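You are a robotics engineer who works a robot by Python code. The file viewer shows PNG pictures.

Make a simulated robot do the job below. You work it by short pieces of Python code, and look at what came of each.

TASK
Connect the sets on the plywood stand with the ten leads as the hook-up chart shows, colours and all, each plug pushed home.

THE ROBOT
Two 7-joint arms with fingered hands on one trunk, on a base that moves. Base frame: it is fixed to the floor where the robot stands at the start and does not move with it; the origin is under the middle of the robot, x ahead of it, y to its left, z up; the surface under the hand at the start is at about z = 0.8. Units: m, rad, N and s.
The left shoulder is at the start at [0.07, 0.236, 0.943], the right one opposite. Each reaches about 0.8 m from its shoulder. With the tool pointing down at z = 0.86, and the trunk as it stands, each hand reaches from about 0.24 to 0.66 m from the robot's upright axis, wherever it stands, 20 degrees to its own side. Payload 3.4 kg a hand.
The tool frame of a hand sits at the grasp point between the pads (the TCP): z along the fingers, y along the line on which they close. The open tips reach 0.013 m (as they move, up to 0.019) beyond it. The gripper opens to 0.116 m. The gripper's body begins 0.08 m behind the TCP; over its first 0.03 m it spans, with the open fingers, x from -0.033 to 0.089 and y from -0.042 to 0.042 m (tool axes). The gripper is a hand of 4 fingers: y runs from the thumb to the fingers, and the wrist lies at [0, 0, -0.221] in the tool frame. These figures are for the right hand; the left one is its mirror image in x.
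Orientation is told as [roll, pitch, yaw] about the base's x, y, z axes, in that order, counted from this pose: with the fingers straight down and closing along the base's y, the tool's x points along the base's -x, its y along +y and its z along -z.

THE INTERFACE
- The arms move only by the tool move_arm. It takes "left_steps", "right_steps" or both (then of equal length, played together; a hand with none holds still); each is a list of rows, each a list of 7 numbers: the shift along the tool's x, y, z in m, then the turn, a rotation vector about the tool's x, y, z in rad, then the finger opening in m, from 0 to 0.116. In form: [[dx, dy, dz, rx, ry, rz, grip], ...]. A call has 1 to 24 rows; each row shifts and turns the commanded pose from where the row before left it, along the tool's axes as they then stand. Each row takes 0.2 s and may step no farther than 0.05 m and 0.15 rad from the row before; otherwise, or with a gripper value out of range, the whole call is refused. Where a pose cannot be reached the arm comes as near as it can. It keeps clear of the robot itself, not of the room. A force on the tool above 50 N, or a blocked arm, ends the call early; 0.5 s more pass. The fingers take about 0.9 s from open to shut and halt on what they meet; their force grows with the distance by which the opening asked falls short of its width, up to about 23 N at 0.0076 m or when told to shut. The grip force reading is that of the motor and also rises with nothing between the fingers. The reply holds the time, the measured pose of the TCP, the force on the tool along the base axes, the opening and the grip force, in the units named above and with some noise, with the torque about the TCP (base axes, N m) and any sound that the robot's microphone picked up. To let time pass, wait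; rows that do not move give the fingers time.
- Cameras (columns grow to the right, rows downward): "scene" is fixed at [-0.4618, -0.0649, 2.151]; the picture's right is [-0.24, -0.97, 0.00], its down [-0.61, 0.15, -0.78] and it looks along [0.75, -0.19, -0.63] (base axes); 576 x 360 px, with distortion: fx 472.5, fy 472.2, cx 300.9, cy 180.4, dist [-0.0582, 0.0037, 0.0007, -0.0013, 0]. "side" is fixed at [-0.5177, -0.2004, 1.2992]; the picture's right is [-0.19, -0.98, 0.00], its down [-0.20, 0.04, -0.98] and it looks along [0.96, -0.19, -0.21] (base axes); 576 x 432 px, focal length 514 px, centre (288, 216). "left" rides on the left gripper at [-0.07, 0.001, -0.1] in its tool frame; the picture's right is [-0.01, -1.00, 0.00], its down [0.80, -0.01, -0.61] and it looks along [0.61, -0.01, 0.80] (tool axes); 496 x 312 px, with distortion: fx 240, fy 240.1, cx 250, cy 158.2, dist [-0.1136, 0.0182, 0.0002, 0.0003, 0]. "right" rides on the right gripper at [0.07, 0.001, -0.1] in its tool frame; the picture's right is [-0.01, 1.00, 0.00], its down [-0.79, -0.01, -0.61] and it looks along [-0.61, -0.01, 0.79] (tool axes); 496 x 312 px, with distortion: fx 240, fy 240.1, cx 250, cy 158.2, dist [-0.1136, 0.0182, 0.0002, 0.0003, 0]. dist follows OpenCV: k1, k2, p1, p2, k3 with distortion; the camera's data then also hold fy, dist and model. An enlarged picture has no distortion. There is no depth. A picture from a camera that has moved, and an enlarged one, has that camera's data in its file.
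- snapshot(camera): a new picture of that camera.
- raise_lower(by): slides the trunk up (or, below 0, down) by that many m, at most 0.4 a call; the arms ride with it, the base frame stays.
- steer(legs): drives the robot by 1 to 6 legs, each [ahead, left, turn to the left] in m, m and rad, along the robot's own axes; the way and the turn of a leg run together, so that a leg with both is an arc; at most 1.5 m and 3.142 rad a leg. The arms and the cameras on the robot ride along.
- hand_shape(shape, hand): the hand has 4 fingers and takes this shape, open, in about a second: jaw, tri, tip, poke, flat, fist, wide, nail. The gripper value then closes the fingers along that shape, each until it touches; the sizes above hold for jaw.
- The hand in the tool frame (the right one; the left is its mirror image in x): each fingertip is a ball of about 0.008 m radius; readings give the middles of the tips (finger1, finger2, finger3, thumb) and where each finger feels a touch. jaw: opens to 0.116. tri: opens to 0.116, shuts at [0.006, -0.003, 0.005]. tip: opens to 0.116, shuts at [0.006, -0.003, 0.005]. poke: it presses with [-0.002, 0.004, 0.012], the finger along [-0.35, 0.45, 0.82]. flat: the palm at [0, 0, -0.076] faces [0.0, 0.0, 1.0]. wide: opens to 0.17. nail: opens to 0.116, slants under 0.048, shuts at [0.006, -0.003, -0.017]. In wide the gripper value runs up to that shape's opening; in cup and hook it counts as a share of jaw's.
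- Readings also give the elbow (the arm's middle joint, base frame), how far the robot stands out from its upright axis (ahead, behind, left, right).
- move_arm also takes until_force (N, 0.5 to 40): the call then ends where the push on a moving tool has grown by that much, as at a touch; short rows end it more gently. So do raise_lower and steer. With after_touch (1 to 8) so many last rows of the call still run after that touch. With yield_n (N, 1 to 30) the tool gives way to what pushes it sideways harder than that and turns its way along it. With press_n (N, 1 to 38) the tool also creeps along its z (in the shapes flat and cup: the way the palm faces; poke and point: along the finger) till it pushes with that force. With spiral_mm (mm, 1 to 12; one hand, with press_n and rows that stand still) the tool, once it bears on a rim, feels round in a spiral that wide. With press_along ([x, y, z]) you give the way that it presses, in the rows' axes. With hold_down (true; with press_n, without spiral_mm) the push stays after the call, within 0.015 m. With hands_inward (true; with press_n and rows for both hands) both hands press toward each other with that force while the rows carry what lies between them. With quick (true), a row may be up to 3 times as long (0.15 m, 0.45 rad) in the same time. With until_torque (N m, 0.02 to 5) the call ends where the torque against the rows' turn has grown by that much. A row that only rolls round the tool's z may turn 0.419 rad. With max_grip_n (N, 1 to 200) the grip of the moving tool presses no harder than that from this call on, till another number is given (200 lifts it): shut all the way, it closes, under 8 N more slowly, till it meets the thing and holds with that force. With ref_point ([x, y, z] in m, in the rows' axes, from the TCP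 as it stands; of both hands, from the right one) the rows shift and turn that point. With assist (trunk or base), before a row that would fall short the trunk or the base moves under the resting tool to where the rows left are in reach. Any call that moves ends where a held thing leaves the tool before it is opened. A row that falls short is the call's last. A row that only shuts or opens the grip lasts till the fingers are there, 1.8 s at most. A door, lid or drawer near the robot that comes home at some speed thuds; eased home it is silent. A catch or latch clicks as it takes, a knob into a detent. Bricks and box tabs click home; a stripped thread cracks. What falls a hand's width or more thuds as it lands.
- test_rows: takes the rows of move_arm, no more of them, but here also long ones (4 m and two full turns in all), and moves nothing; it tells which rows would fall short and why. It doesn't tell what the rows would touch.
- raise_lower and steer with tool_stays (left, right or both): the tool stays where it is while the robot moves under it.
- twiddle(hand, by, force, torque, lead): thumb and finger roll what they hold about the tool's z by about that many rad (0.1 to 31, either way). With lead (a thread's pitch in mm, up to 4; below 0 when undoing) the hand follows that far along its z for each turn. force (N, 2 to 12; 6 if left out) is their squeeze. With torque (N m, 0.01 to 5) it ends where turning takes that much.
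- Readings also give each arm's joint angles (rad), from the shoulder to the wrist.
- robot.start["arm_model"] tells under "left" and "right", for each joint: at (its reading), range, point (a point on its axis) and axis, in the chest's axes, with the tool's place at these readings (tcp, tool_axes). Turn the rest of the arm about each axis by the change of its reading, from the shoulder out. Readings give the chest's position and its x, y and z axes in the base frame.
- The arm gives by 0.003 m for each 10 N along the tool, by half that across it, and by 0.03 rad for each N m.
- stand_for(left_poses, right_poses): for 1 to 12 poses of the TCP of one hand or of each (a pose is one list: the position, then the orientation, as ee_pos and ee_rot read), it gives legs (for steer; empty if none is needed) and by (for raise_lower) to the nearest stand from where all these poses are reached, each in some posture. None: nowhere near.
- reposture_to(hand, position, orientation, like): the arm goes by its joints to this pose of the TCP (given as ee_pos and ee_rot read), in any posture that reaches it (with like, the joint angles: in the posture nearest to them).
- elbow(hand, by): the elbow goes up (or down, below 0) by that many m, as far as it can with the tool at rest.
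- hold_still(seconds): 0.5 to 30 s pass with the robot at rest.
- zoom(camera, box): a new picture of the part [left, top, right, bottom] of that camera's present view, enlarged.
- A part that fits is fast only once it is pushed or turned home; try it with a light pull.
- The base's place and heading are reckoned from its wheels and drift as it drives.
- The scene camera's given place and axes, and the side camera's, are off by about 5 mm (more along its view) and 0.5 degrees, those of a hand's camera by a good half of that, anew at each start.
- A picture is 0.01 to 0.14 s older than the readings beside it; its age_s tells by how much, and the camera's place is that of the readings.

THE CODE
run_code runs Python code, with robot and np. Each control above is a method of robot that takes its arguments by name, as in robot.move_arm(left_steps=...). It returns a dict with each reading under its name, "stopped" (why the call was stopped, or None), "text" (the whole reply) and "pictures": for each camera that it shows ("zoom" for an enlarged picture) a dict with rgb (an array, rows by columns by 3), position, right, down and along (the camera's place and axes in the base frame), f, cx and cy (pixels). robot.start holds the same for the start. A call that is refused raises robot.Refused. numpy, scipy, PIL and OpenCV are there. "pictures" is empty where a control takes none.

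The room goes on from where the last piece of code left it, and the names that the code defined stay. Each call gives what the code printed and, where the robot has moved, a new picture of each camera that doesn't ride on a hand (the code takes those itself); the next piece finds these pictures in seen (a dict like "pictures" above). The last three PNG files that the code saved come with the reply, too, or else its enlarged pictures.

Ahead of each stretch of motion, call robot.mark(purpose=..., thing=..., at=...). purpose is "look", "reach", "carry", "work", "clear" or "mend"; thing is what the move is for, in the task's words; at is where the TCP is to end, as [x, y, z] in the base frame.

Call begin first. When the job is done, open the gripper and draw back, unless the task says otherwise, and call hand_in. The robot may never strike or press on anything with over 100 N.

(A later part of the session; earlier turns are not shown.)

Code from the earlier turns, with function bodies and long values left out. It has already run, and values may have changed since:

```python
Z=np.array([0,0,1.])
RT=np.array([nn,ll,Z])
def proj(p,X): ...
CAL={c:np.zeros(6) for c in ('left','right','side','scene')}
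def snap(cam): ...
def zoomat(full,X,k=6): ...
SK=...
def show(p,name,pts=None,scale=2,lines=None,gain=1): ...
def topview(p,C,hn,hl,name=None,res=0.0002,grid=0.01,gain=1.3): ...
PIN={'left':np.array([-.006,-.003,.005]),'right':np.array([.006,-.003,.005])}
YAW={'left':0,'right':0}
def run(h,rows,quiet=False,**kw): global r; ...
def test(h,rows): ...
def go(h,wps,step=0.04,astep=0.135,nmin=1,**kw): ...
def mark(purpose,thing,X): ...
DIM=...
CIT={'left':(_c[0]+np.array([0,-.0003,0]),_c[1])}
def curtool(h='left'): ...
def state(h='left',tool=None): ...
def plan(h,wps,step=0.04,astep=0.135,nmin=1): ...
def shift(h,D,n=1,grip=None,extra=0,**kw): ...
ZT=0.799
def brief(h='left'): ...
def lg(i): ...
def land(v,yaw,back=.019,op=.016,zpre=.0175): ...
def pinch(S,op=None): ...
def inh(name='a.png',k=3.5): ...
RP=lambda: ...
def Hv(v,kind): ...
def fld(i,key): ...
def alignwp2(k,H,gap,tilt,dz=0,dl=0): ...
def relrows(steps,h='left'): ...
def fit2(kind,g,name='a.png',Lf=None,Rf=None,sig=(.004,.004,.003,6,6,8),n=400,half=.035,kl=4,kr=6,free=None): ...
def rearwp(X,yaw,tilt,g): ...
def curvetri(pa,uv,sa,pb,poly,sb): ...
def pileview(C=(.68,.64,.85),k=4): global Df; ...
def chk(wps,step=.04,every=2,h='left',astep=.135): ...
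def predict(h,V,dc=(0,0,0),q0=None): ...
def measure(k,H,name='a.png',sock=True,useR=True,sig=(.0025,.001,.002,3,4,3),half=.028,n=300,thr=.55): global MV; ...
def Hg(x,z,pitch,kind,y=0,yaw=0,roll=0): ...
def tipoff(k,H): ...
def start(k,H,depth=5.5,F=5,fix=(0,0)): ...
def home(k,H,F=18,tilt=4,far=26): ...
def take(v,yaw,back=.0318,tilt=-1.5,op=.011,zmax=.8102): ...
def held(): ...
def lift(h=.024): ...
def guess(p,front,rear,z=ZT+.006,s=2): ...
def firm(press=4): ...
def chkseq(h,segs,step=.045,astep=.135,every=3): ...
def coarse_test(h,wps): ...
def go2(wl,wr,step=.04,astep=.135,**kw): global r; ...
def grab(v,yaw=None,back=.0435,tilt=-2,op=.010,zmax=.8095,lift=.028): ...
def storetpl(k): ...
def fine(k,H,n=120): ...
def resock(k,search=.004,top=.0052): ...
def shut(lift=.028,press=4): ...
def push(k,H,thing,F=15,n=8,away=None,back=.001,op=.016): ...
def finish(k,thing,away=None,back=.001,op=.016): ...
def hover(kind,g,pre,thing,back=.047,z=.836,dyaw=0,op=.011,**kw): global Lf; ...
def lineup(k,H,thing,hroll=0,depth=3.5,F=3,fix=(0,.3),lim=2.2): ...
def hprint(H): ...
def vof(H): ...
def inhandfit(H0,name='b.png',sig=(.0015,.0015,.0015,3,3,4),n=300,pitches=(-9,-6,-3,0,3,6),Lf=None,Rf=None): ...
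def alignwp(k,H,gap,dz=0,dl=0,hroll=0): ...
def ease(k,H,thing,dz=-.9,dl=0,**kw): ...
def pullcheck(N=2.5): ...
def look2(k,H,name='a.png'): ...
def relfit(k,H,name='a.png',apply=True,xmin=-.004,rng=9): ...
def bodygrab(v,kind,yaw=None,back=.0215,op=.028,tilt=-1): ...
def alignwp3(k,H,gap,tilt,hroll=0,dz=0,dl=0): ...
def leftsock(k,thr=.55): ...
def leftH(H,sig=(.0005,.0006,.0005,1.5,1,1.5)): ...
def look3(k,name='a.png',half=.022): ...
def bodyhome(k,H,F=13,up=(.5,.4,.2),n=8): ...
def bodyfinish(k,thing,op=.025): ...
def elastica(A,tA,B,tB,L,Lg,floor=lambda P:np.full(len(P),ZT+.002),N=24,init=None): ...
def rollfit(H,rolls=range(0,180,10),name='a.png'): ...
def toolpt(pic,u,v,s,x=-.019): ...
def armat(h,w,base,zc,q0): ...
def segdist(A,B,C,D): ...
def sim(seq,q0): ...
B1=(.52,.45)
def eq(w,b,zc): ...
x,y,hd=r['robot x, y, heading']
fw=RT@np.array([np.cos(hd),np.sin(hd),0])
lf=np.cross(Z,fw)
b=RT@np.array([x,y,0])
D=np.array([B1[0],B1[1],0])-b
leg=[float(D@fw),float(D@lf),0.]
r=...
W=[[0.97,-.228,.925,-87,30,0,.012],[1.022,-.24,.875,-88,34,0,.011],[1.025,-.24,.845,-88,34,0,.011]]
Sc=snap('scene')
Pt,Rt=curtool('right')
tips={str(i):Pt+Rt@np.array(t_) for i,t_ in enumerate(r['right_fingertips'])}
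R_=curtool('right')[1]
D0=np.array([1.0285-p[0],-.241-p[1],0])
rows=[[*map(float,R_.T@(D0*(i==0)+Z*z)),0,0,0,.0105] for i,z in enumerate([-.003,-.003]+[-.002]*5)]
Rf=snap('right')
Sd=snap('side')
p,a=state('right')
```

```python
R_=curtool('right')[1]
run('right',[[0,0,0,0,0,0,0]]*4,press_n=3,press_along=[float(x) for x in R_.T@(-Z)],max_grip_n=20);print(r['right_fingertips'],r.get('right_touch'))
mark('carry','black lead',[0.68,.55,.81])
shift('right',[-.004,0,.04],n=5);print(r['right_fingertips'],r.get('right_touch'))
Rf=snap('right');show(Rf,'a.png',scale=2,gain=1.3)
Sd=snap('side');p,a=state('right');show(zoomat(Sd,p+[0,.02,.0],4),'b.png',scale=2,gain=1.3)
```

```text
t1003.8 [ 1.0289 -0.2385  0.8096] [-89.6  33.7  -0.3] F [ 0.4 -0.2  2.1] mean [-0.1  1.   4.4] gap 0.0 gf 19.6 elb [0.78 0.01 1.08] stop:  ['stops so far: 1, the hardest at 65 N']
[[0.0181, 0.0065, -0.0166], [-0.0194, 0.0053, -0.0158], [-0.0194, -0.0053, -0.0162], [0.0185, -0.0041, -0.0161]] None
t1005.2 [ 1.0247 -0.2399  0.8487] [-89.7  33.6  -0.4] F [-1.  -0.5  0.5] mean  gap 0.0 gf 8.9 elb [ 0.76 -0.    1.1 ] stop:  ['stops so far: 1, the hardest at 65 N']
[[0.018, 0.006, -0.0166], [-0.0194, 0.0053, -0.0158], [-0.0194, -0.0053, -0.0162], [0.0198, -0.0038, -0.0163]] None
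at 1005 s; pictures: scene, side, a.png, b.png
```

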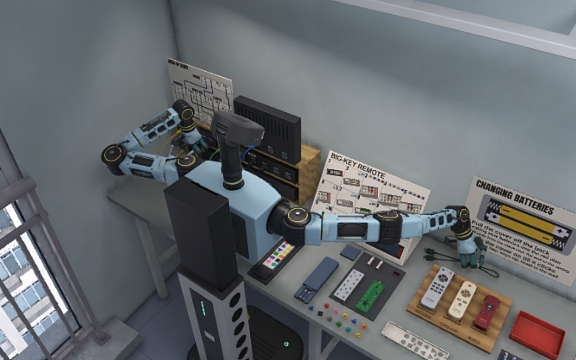

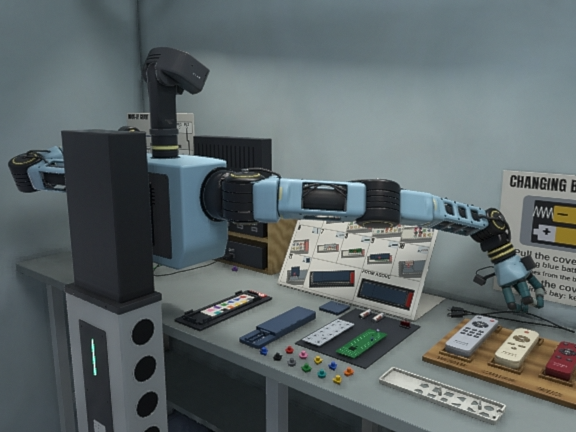

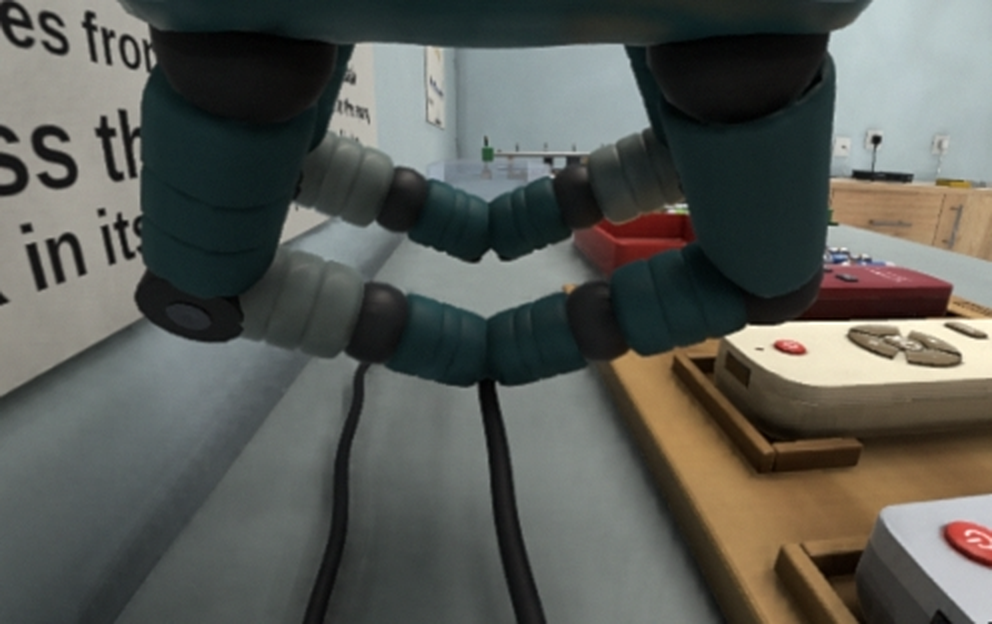

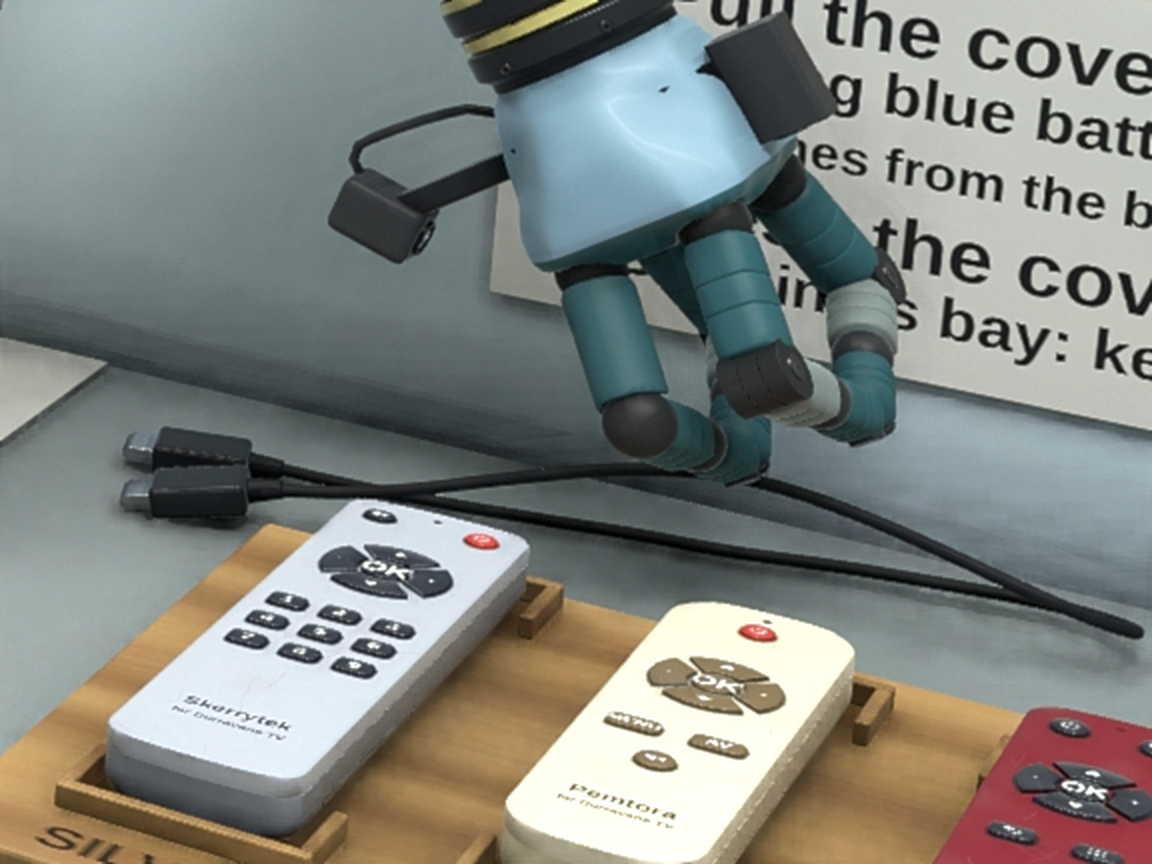

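```python
print(r['text'])
p,a=state('right')
show(zoomat(Rf,p,5),'a.png',scale=2,gain=2.2)
show(zoomat(Sd,p,12),'b.png',scale=2,gain=1.6)
```

```text
t: 1005.2
left_ee_pos: [1.1742, -0.0193, 0.9875]
left_ee_rot: [0.001, 0.084, 2.279]
left_wrist_force: [0.2, 0.1, -0.6]
left_wrist_torque: [0.0, -0.02, 0.0]
left_finger_gap: 0.0278
left_gripper_force: 0.2
left_shape: nail
left_fingertips: [[-0.0187, 0.0222, -0.0163], [0.0194, 0.0223, -0.0165], [0.019, -0.0224, -0.0171], [-0.0187, -0.0222, -0.0167]]
left_joint angles: [1.588, 2.075, -1.206, 2.354, 1.813, -1.761, -1.279]
left_elbow: [1.019, 0.2508, 1.1193]
right_ee_pos: [0.4656, -0.9507, 0.8451]
right_ee_rot: [-0.009, -0.587, -2.422]
right_wrist_force: [-1.0, 0.4, 0.5]
right_wrist_torque: [-0.01, 0.04, -0.01]
right_finger_gap: 0.0
right_gripper_force: 8.9
right_shape: nail
right_fingertips: [[0.018, 0.006, -0.0166], [-0.0194, 0.0053, -0.0158], [-0.0194, -0.0053, -0.0162], [0.0198, -0.0038, -0.0163]]
right_joint angles: [1.585, 1.035, -2.028, 0.677, 1.328, -1.134, -0.182]
right_elbow: [0.4909, -0.58, 1.1014]
right joints allow a turn about the tool's z of: [3.142, -2.793]
trunk travel left (down, up): [-0.618, 0.322]
robot x, y, heading: [0.6804, -0.1023, -0.841]
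stands out: [0.554, 0.263, 0.552, 0.743]
chest position: [0.6805, -0.1032, 1.1115]
chest axes: [[0.6653, -0.7466, -0.0014], [0.7466, 0.6653, 0.0003], [0.0007, -0.0013, 1.0]]
stops so far: 1, the hardest at 65 N
at 1005 s; pictures: a.png, b.png
```

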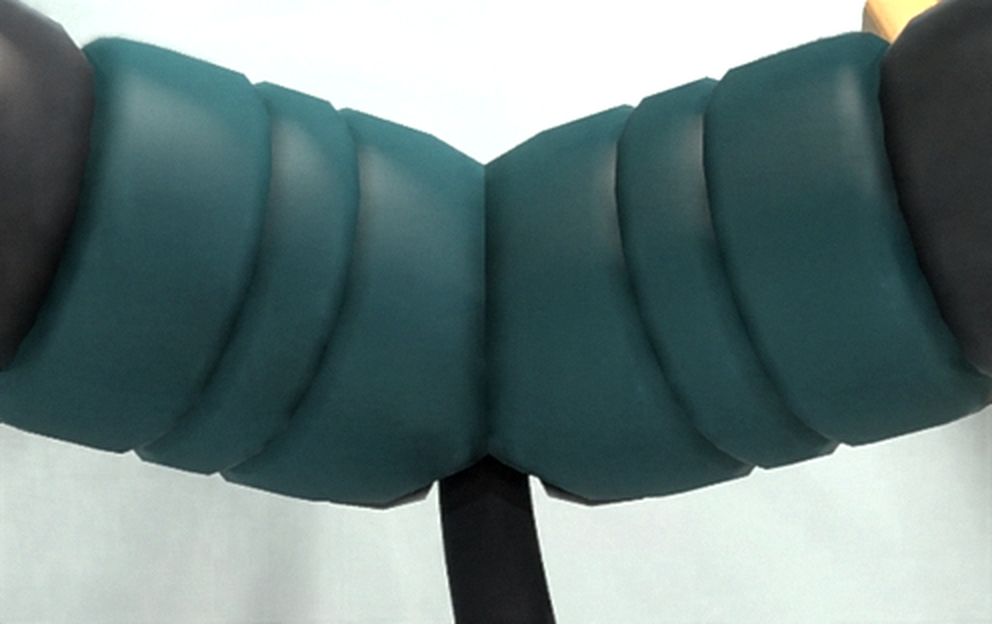

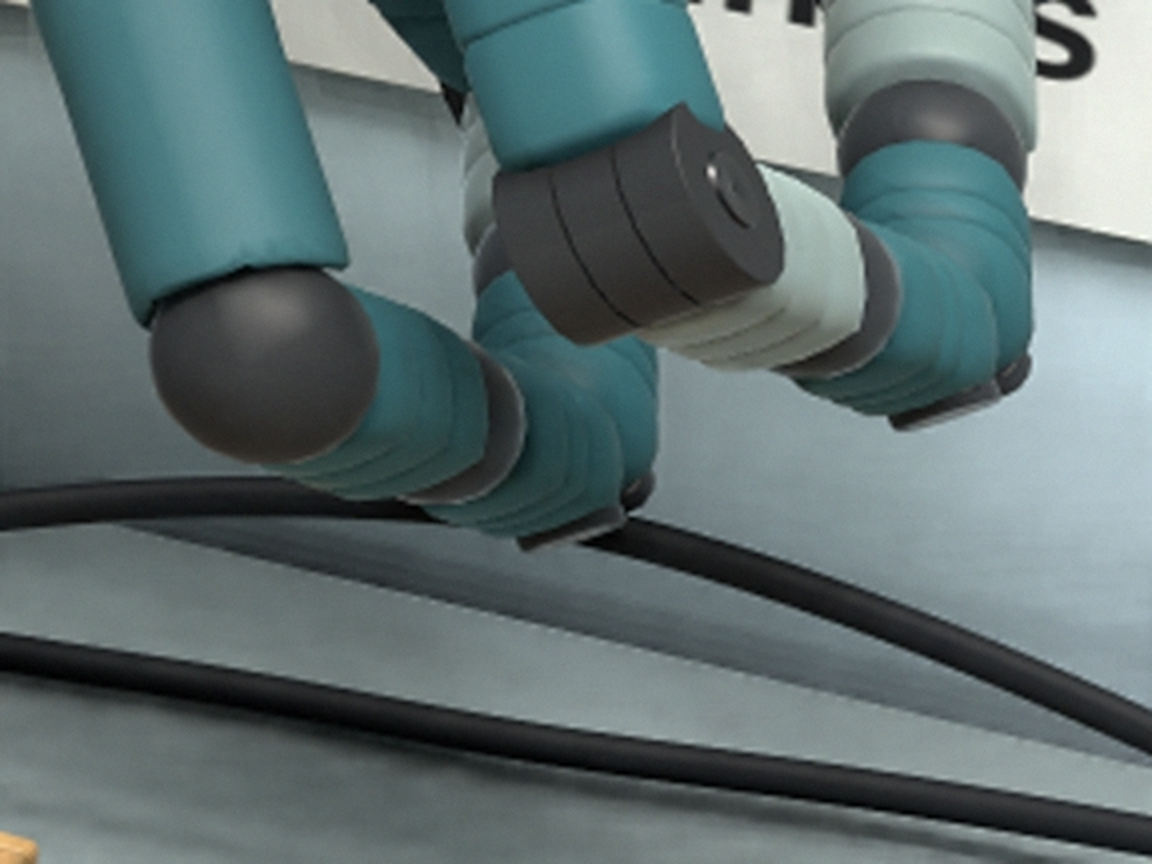

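```python
run('right',[[*map(float,curtool('right')[1].T@np.array([-.002,0,.012])),0,0,0,0]]*2,max_grip_n=22)
r=robot.raise_lower(by=0.24);brief('right');print(r['right_fingertips'])
Sd=snap('side');p,a=state('right');show(zoomat(Sd,p+[0,.0,-.12],2.2),'b.png',scale=2,gain=1.3);show(zoomat(Sd,p,12),'a.png',scale=1.5,gain=1.6)
```

```text
t1006.3 [ 1.0214 -0.2406  0.8728] [-89.7  33.6  -0.4] F [0.5 0.1 0.4] mean  gap 0.0 gf 9.7 elb [ 0.75 -0.01  1.11] stop:  ['stops so far: 1, the hardest at 65 N']
t1009.8 [ 1.0231 -0.2406  1.1137] [-89.7  33.6  -0.4] F [-0.3 -0.   0. ] mean  gap 0.0 gf 22.3 elb [ 0.75 -0.01  1.35] stop:  ['stops so far: 1, the hardest at 65 N']
[[0.0194, 0.0052, -0.0168], [-0.0184, 0.005, -0.0176], [-0.0194, -0.005, -0.0164], [0.0187, -0.005, -0.0168]]
at 1012 s; pictures: scene, side, b.png, a.png
```

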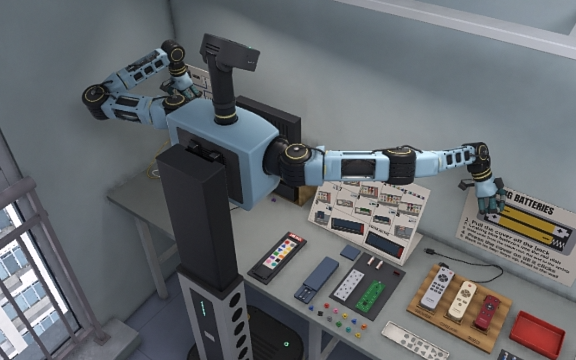

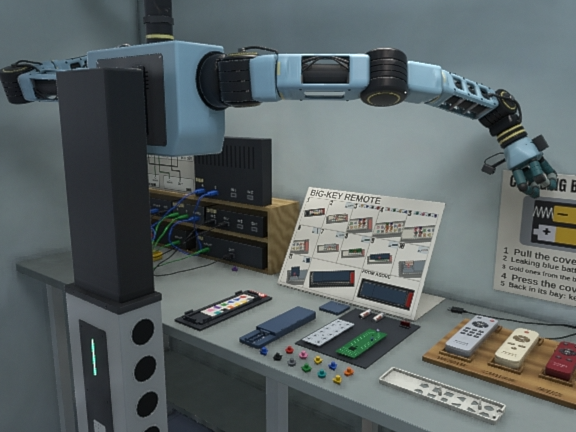

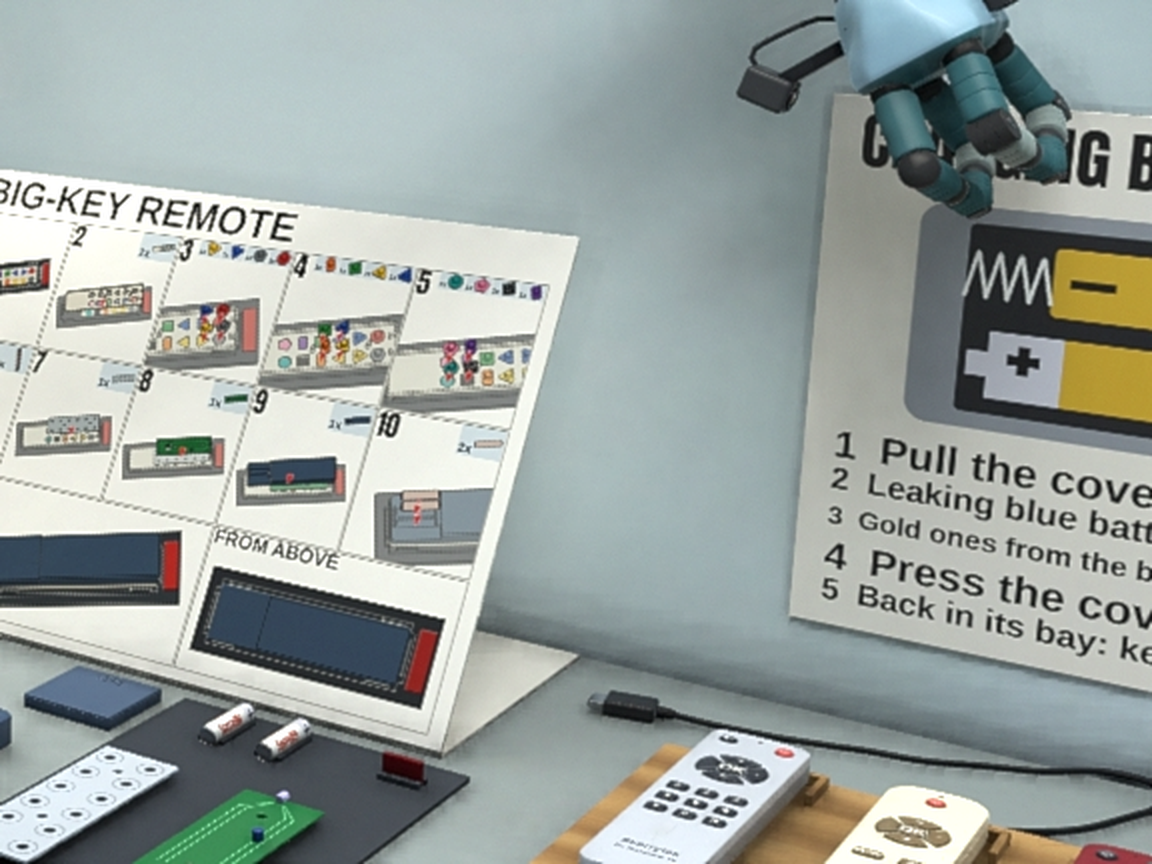

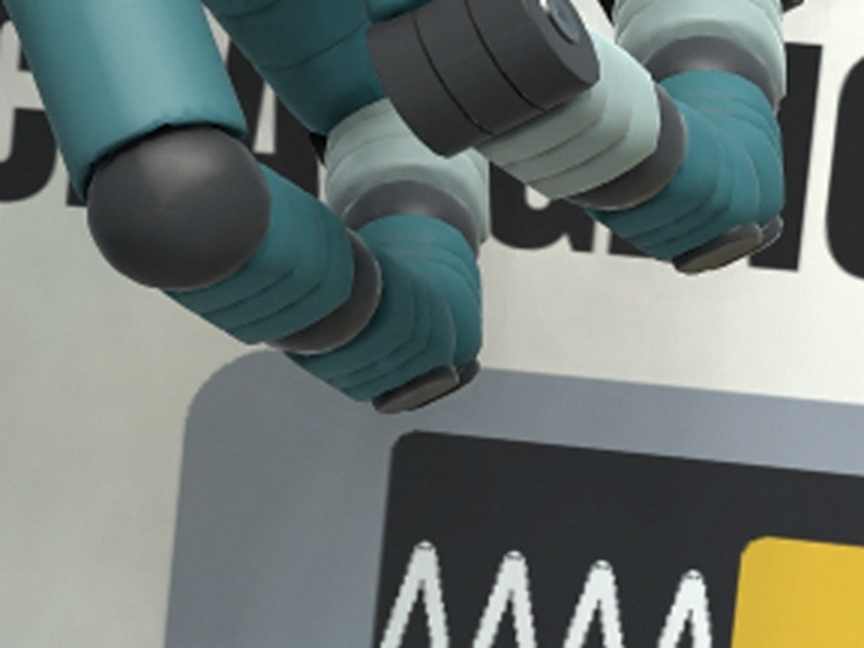

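```python
print([l for l in r['text'].split('\n') if 'heard' in l or 'left the' in l],r['stopped'])
Sc=snap('scene');Sd=snap('side')
pc_new=zoomat(Sc,[1.0,-.2,.80],3.5);show(pc_new,'a.png',scale=2,gain=1.2)
topview(pc_new,[1.01,-0.21,ZT+.003],.11,.2,'b.png',res=.00036,grid=.02,gain=1.3)
ps_new=zoomat(Sd,[1.0,-.2,.81],4);show(ps_new,'c.png',scale=2,gain=1.3)
```

```text
[] None
at 1016 s; pictures: a.png, b.png, c.png
```

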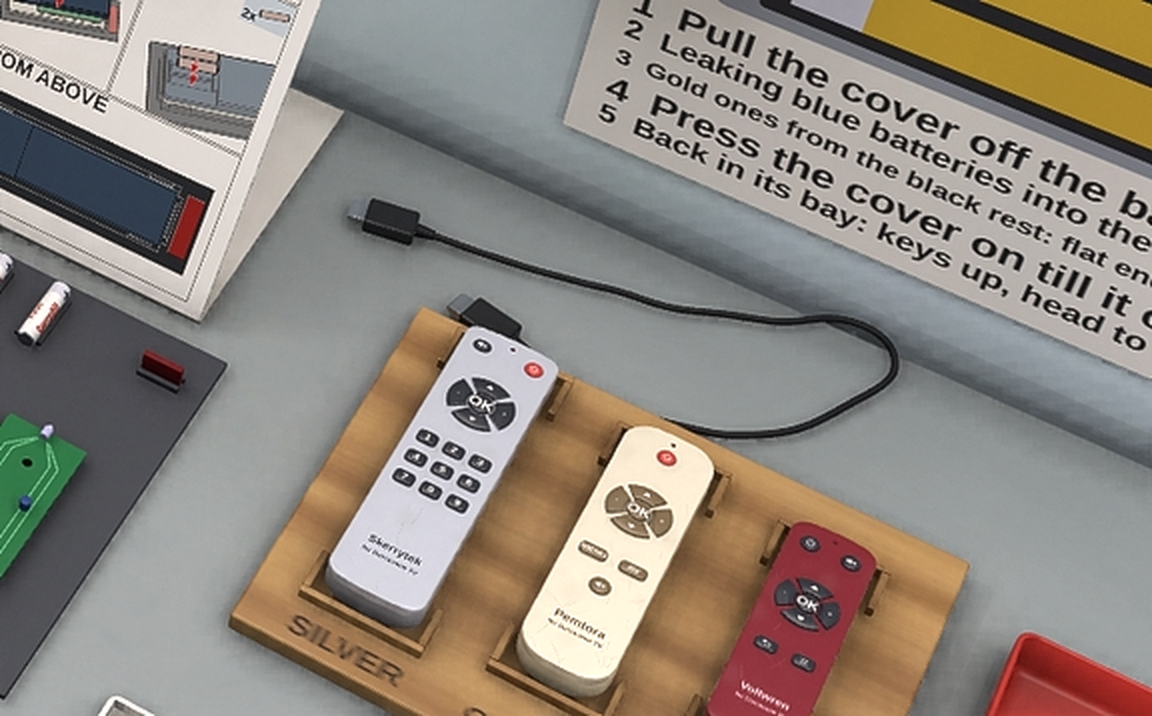

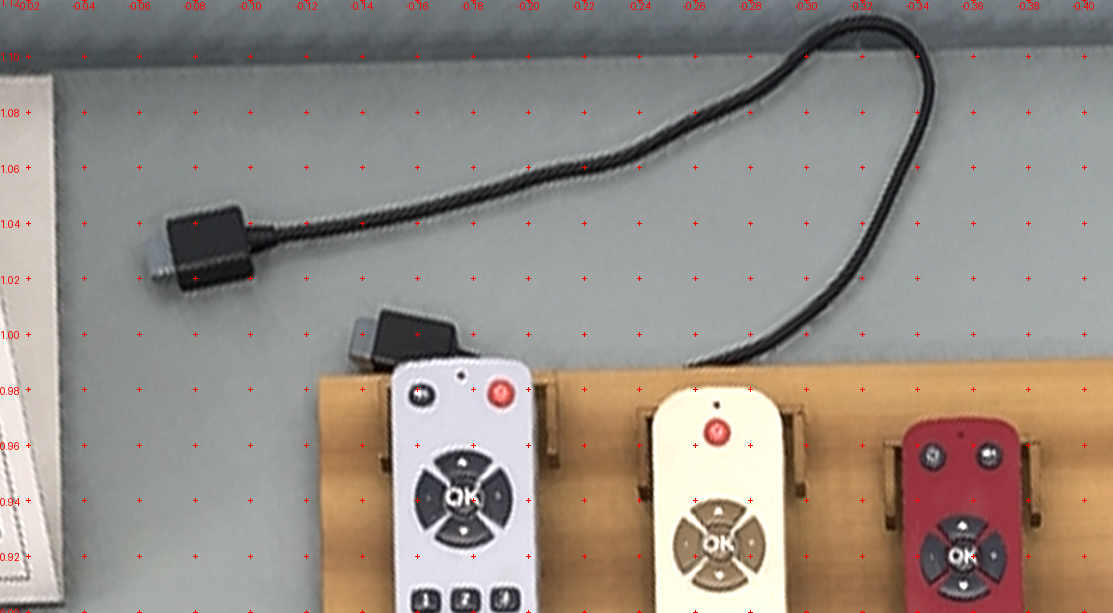

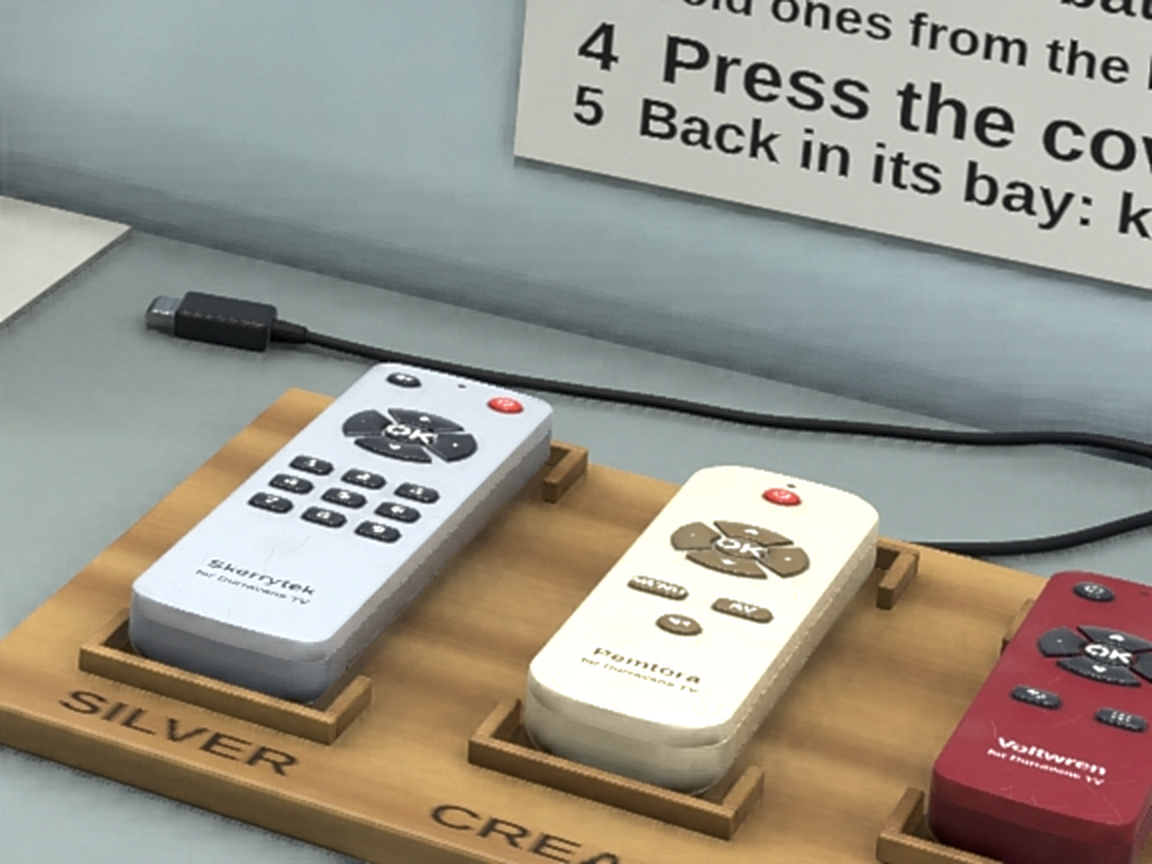

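```python
print(CAL,CIT)
PIN['right']=np.array([-.019,0,-.017])
p,a=state('right');print(p,a,YAW)
seq=[([*p,*a],B1,1.351),([.97,-.22,1.13,-160,15,0],B1,1.351),([.98,-.17,1.14,-235,3,0],B1,1.351),([1.02,-.125,1.11,-268,-1,0],B1,1.351),([1.02,-.125,.89,-268,-1,0],B1,1.13),([1.03,-.092,.84,-270,-1,0],B1,1.13),([1.03,-.092,.807,-270,-1,0],B1,1.13)]
sim(seq,r['right_joint angles'])
coarse_test('right',[[w[0],w[1],w[2]+1.351-zc,*w[3:6],.025] for w,b_,zc in seq[1:]])
```

```text
{'left': array([ 0.0013,  0.    , -0.0029, -0.0055, -0.0025, -0.002 ]), 'right': array([-0.0012, -0.0014,  0.0009,  0.0017, -0.0028,  0.0015]), 'side': array([ 0.0221,  0.0019,  0.0201, -0.0006, -0.0236, -0.0063]), 'scene': array([ 0.0193, -0.0088,  0.0253, -0.0125, -0.0079, -0.0079])} {'left': (array([-0.0729, -0.0032, -0.1034]), array([[-0.0093,  0.7903,  0.6126],
       [-1.    , -0.009 , -0.0036],
       [ 0.0027, -0.6126,  0.7904]]))}
[ 1.0234 -0.2723  1.1348] [-89.656   33.6337  -0.4293] {'left': np.float64(0.0), 'right': np.float64(-90.0)}
[  1.0234  -0.2723   1.1348 -89.656   33.6337  -0.4293] (0.52, 0.45) 1.351 err 0.000 elb [ 0.76 -0.01  1.35] wr [ 1.02 -0.14  1.29] card 0.261 0.261 [ 1.65  1.05 -2.04  0.69  1.32 -1.18 -0.21]
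[   0.97   -0.22    1.13 -160.     15.      0.  ] (0.52, 0.45) 1.351 err 0.021 elb [0.79 0.02 1.35] wr [ 1.02 -0.18  1.32] card 0.300 0.300 [ 1.66  0.89 -2.33  0.32  2.02 -1.54  0.61]
[   0.98   -0.17    1.14 -235.      3.      0.  ] (0.52, 0.45) 1.351 err 0.004 elb [0.79 0.02 1.34] wr [ 1.   -0.2   1.34] card 0.319 0.319 [ 1.62  0.85 -2.49  0.12  2.47 -1.57  1.77]
[   1.02    -0.125    1.11  -268.      -1.       0.   ] (0.52, 0.45) 1.351 err 0.019 elb [0.81 0.05 1.33] wr [ 1.04 -0.16  1.31] card 0.275 0.275 [ 1.54  0.76 -2.36  0.12  2.36 -1.49  2.45]
[   1.02    -0.125    0.89  -268.      -1.       0.   ] (0.52, 0.45) 1.13 err 0.019 elb [0.81 0.05 1.11] wr [ 1.04 -0.16  1.09] card 0.113 0.113 [ 1.53  0.76 -2.14  0.12  2.15 -1.5   2.46]
[   1.03    -0.092    0.84  -270.      -1.       0.   ] (0.52, 0.45) 1.13 err 0.025 elb [0.82 0.06 1.08] wr [ 1.05 -0.13  1.04] card 0.070 0.080 [ 1.4   0.71 -1.86  0.12  1.94 -1.43  2.56]
[   1.03    -0.092    0.807 -270.      -1.       0.   ] (0.52, 0.45) 1.13 err 0.020 elb [0.82 0.06 1.07] wr [ 1.05 -0.12  1.01] card 0.061 0.089 [ 1.3   0.7  -1.59  0.12  1.73 -1.38  2.56]
right hand would fall short: row 1, 2, 3 (row 1: the arm is stretched; short by 0.034 m and 0.698 rad; another posture of the arm reaches the last pose; with assist the robot looks for a place from which the rows are in reach)
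right fingertips at the last pose, as now bent (base frame): [[0.568, -0.862, 1.028], [0.597, -0.837, 1.027], [0.603, -0.845, 1.027], [0.574, -0.869, 1.028]]
at 1018 s; pictures: scene, side
```

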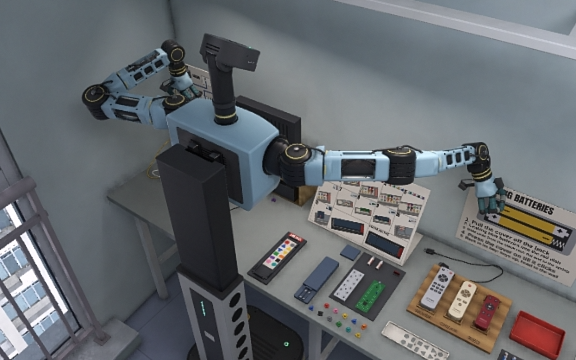

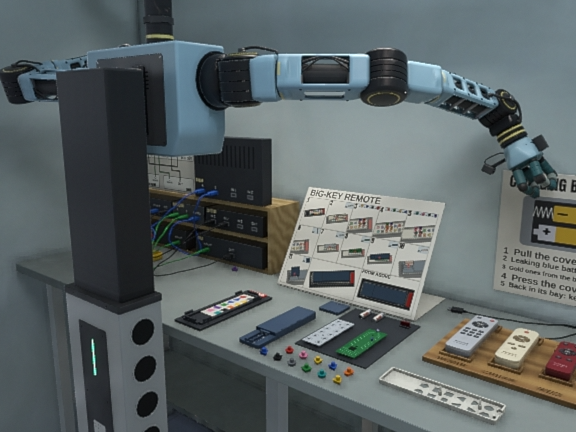

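```python
import inspect
import dis
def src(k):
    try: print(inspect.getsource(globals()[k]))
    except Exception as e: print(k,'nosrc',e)
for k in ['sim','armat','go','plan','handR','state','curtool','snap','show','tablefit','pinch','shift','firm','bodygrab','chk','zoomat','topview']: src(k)
```

```text
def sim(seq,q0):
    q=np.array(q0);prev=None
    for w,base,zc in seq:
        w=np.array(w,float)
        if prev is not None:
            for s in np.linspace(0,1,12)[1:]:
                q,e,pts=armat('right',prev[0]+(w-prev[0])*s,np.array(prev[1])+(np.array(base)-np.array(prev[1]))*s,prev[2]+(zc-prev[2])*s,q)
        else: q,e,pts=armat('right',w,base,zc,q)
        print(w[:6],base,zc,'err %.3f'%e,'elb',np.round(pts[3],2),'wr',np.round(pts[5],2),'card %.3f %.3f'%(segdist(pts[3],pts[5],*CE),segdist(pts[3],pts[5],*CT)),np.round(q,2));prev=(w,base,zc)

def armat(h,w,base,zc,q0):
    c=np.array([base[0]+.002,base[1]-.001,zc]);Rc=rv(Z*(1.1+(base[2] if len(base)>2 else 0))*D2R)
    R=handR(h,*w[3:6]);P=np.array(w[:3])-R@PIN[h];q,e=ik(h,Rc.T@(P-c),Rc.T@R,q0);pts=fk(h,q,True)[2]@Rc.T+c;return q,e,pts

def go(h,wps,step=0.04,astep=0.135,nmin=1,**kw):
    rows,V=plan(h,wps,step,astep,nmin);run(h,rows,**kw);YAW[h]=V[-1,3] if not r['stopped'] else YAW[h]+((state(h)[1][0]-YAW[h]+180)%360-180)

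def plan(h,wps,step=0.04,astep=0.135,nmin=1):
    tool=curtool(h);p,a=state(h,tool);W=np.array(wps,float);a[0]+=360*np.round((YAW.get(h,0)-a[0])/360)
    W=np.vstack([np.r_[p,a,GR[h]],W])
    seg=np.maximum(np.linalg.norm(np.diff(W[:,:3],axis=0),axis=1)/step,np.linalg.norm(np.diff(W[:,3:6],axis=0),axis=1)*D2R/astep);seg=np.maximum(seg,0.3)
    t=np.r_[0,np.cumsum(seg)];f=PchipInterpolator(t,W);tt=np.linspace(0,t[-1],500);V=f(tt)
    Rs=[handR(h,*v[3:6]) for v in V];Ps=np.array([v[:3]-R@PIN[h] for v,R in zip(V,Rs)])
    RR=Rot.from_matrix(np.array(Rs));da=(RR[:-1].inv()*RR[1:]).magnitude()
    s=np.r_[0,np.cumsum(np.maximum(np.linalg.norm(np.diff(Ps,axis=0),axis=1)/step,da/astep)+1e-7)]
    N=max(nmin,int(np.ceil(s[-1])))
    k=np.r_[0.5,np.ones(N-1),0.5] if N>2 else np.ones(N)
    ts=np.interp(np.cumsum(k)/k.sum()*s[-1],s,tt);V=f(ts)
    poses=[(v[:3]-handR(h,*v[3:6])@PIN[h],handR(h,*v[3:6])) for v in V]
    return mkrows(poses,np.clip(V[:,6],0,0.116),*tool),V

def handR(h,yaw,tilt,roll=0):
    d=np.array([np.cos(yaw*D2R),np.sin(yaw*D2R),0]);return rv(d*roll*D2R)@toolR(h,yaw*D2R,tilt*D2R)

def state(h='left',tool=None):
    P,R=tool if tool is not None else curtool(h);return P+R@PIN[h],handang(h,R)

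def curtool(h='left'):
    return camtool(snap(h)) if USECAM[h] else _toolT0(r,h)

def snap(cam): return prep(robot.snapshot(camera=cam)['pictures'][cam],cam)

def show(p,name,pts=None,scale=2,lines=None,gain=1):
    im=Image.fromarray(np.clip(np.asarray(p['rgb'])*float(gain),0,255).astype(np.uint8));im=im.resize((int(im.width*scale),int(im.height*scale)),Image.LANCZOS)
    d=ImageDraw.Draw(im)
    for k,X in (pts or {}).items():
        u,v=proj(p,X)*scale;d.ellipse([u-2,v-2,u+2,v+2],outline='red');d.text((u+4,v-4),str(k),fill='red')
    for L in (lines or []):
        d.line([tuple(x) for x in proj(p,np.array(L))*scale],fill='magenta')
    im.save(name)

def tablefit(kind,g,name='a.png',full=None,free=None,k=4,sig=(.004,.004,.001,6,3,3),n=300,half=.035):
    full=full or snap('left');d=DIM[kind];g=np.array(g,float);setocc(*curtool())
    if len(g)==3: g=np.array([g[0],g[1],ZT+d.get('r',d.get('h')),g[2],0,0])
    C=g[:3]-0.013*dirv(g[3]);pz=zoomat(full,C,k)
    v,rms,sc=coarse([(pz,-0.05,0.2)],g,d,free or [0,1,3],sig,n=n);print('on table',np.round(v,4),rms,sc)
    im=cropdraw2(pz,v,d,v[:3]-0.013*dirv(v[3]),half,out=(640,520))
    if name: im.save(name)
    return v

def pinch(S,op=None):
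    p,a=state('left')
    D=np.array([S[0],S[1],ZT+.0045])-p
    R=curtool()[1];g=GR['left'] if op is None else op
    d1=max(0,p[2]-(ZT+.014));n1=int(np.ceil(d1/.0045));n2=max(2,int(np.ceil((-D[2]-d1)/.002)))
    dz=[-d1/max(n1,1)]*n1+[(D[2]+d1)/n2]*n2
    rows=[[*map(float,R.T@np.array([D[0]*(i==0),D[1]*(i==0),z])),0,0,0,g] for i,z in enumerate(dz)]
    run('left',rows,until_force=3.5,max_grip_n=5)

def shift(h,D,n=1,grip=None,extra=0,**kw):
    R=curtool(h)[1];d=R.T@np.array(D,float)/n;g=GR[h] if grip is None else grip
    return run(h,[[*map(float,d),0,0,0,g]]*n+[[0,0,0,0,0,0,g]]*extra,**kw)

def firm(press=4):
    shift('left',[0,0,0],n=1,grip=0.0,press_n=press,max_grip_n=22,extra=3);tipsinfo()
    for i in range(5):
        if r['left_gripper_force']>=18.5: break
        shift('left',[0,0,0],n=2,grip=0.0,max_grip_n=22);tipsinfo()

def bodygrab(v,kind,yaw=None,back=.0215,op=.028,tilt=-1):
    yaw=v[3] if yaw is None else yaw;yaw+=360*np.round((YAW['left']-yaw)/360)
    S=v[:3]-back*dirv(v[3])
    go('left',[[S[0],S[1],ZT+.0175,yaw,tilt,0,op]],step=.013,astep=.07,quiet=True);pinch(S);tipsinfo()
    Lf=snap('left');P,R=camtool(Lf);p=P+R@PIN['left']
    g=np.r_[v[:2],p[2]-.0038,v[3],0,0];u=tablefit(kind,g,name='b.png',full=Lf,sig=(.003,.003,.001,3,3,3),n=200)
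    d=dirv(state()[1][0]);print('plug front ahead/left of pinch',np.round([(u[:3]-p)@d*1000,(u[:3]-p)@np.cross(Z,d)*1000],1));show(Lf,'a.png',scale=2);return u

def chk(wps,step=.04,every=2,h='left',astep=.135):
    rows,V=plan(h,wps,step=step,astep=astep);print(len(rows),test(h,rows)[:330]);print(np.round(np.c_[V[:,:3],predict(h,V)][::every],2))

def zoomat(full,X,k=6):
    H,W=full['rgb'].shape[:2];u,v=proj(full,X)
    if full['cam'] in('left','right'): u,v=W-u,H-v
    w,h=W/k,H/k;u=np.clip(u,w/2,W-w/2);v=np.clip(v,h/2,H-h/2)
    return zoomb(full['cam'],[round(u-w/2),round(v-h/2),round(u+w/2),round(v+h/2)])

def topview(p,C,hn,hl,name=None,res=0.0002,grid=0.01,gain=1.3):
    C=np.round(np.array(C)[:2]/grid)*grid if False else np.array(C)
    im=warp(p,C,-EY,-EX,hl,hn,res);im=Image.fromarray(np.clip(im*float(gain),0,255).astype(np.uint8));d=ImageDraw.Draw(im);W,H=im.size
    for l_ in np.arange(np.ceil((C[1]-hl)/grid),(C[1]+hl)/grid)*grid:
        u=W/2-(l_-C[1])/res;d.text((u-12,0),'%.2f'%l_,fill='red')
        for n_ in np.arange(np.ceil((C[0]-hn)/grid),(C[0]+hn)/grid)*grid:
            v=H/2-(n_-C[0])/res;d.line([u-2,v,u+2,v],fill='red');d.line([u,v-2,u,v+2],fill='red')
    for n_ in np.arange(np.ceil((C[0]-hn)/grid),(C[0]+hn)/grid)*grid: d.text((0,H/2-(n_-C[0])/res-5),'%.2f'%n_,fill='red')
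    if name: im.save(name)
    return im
at 1018 s; pictures: none, as the robot has not moved
```

```python
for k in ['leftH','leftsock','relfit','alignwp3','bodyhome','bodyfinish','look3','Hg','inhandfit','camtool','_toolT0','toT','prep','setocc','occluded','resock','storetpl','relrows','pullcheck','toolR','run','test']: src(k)
print(DIM); print(SK['sO'],SK['S2'])
sc=snap('scene');show(sc,'a.png',scale=2)
Rf=snap('right');show(Rf,'b.png',scale=2)
sd=snap('side');show(sd,'c.png',scale=2)
```

```text
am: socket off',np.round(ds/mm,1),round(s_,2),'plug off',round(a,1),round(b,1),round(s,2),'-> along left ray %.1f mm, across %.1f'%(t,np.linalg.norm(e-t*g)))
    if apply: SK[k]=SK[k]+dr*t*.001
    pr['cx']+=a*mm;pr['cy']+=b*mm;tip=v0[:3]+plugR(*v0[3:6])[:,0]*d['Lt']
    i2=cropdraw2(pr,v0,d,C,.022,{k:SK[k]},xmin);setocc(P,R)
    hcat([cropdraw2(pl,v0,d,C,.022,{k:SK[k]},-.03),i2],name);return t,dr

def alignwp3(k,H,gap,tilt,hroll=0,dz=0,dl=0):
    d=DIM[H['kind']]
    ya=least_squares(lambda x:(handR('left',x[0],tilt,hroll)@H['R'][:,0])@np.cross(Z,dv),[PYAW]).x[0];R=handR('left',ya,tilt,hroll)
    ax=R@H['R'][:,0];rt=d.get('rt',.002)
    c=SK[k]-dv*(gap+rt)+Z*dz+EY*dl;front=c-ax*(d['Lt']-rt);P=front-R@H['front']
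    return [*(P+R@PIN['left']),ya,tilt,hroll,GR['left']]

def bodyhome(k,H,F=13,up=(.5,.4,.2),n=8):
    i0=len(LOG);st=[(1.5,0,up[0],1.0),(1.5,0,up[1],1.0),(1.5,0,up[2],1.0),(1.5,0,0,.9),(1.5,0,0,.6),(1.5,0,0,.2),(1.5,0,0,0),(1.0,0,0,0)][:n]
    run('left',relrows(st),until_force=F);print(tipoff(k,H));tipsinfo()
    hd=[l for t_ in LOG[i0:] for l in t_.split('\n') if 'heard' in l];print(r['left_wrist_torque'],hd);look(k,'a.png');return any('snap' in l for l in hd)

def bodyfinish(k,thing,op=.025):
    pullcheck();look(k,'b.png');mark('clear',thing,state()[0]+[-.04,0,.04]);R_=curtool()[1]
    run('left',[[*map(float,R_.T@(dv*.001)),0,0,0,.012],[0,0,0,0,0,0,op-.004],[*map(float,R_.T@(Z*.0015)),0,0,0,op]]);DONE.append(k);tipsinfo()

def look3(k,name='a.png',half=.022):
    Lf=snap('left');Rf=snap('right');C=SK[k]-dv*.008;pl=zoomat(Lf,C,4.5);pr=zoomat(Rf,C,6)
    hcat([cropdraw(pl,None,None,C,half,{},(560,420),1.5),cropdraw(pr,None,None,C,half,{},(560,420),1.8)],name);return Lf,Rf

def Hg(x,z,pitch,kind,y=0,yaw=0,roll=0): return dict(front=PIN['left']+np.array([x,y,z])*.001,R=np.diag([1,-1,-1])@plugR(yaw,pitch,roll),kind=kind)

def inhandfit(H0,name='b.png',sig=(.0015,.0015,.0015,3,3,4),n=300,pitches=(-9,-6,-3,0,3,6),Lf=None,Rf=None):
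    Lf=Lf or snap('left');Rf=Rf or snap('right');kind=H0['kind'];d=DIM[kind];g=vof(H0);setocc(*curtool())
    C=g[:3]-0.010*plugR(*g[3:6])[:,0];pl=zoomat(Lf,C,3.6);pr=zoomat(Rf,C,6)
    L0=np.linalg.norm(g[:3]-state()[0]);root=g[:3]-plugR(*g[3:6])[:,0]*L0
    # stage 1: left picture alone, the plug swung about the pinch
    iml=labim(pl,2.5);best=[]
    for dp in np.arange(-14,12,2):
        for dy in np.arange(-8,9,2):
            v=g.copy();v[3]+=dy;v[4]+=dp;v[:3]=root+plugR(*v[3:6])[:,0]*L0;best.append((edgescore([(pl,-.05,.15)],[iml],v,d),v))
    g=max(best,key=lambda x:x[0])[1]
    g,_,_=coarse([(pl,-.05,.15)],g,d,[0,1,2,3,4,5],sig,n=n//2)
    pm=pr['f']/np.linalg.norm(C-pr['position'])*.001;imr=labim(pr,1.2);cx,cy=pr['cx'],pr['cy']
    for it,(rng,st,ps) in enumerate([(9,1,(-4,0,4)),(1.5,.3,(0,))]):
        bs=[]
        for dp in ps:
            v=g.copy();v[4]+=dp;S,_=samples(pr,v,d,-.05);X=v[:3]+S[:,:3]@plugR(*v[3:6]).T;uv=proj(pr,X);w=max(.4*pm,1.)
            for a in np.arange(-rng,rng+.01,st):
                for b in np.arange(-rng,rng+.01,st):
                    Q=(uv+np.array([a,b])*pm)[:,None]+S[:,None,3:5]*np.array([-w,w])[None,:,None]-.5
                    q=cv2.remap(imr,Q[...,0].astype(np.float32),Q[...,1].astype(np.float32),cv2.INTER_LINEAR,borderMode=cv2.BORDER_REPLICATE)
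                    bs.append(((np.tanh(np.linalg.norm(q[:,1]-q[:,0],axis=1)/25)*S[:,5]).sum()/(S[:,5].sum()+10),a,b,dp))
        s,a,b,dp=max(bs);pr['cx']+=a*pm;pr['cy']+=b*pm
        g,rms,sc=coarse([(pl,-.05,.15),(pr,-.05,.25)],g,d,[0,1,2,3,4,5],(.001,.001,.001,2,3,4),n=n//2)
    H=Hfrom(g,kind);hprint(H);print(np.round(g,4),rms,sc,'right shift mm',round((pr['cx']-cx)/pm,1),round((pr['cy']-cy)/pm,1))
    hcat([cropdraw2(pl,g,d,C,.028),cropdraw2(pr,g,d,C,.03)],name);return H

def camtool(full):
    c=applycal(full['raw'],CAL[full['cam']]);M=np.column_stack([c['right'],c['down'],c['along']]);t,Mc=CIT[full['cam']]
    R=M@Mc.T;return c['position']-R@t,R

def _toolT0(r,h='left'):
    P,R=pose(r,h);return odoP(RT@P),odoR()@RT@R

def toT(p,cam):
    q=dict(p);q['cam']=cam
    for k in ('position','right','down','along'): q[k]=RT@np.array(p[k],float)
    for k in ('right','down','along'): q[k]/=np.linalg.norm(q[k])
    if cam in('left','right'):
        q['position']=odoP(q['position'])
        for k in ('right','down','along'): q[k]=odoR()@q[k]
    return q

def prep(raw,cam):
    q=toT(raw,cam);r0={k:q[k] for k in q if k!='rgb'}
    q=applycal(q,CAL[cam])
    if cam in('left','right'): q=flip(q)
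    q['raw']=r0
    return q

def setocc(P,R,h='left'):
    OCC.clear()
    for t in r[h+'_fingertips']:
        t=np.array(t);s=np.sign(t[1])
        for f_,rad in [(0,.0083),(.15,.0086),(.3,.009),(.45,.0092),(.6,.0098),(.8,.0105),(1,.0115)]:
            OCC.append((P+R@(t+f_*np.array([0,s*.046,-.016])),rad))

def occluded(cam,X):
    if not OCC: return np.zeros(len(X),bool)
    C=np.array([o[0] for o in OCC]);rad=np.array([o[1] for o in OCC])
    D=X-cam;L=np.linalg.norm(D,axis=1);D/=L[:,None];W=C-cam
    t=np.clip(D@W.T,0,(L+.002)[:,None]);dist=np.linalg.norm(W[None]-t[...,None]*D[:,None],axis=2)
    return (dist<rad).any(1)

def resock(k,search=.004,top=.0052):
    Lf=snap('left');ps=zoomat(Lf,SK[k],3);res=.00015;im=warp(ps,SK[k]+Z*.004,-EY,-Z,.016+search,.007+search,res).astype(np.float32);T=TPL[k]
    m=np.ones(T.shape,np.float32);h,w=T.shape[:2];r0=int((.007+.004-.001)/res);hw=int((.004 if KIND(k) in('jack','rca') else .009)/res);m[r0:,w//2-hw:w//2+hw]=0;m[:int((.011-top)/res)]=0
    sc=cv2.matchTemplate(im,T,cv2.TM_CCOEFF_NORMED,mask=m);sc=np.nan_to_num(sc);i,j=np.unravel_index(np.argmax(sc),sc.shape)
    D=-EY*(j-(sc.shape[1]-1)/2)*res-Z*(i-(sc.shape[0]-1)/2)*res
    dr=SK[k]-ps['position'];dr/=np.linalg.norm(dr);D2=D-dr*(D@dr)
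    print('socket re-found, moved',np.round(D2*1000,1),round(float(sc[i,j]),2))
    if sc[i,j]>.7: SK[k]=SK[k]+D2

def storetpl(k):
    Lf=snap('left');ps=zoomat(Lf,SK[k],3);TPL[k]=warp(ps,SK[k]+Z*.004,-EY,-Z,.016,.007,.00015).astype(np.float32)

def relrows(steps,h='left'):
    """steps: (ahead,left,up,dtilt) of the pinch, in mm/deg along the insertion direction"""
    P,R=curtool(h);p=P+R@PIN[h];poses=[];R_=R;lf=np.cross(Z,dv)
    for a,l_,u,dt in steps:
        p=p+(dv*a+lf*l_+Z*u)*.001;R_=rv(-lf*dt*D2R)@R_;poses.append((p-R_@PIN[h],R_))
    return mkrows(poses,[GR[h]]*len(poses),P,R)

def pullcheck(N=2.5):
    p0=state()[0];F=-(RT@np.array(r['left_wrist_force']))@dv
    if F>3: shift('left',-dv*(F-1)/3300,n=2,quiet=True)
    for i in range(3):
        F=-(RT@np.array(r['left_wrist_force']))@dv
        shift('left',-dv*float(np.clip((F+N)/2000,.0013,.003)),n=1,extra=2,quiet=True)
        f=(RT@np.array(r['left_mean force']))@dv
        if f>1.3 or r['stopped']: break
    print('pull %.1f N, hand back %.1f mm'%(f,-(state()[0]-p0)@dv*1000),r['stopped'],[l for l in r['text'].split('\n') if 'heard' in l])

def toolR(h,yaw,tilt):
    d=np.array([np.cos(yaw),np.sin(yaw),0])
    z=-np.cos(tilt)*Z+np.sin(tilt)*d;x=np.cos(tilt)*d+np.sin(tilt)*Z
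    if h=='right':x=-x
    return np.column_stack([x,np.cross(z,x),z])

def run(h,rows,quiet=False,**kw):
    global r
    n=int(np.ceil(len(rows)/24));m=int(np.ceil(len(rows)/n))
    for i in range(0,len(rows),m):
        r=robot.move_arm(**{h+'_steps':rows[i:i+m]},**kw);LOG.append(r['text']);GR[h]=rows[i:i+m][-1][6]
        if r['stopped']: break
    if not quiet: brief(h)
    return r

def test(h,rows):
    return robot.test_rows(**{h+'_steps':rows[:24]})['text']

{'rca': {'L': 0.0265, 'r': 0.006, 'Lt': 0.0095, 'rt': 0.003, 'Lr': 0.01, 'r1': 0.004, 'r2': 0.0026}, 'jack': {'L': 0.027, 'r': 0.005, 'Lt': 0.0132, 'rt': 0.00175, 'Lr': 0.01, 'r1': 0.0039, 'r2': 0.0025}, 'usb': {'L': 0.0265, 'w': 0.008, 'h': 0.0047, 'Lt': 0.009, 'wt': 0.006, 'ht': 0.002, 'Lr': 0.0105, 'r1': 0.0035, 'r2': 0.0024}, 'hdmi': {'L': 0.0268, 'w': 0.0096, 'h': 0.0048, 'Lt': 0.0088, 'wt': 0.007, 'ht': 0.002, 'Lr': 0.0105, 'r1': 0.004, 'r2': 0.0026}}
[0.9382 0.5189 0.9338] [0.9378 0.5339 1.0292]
at 1022 s; pictures: a.png, b.png, c.png
```

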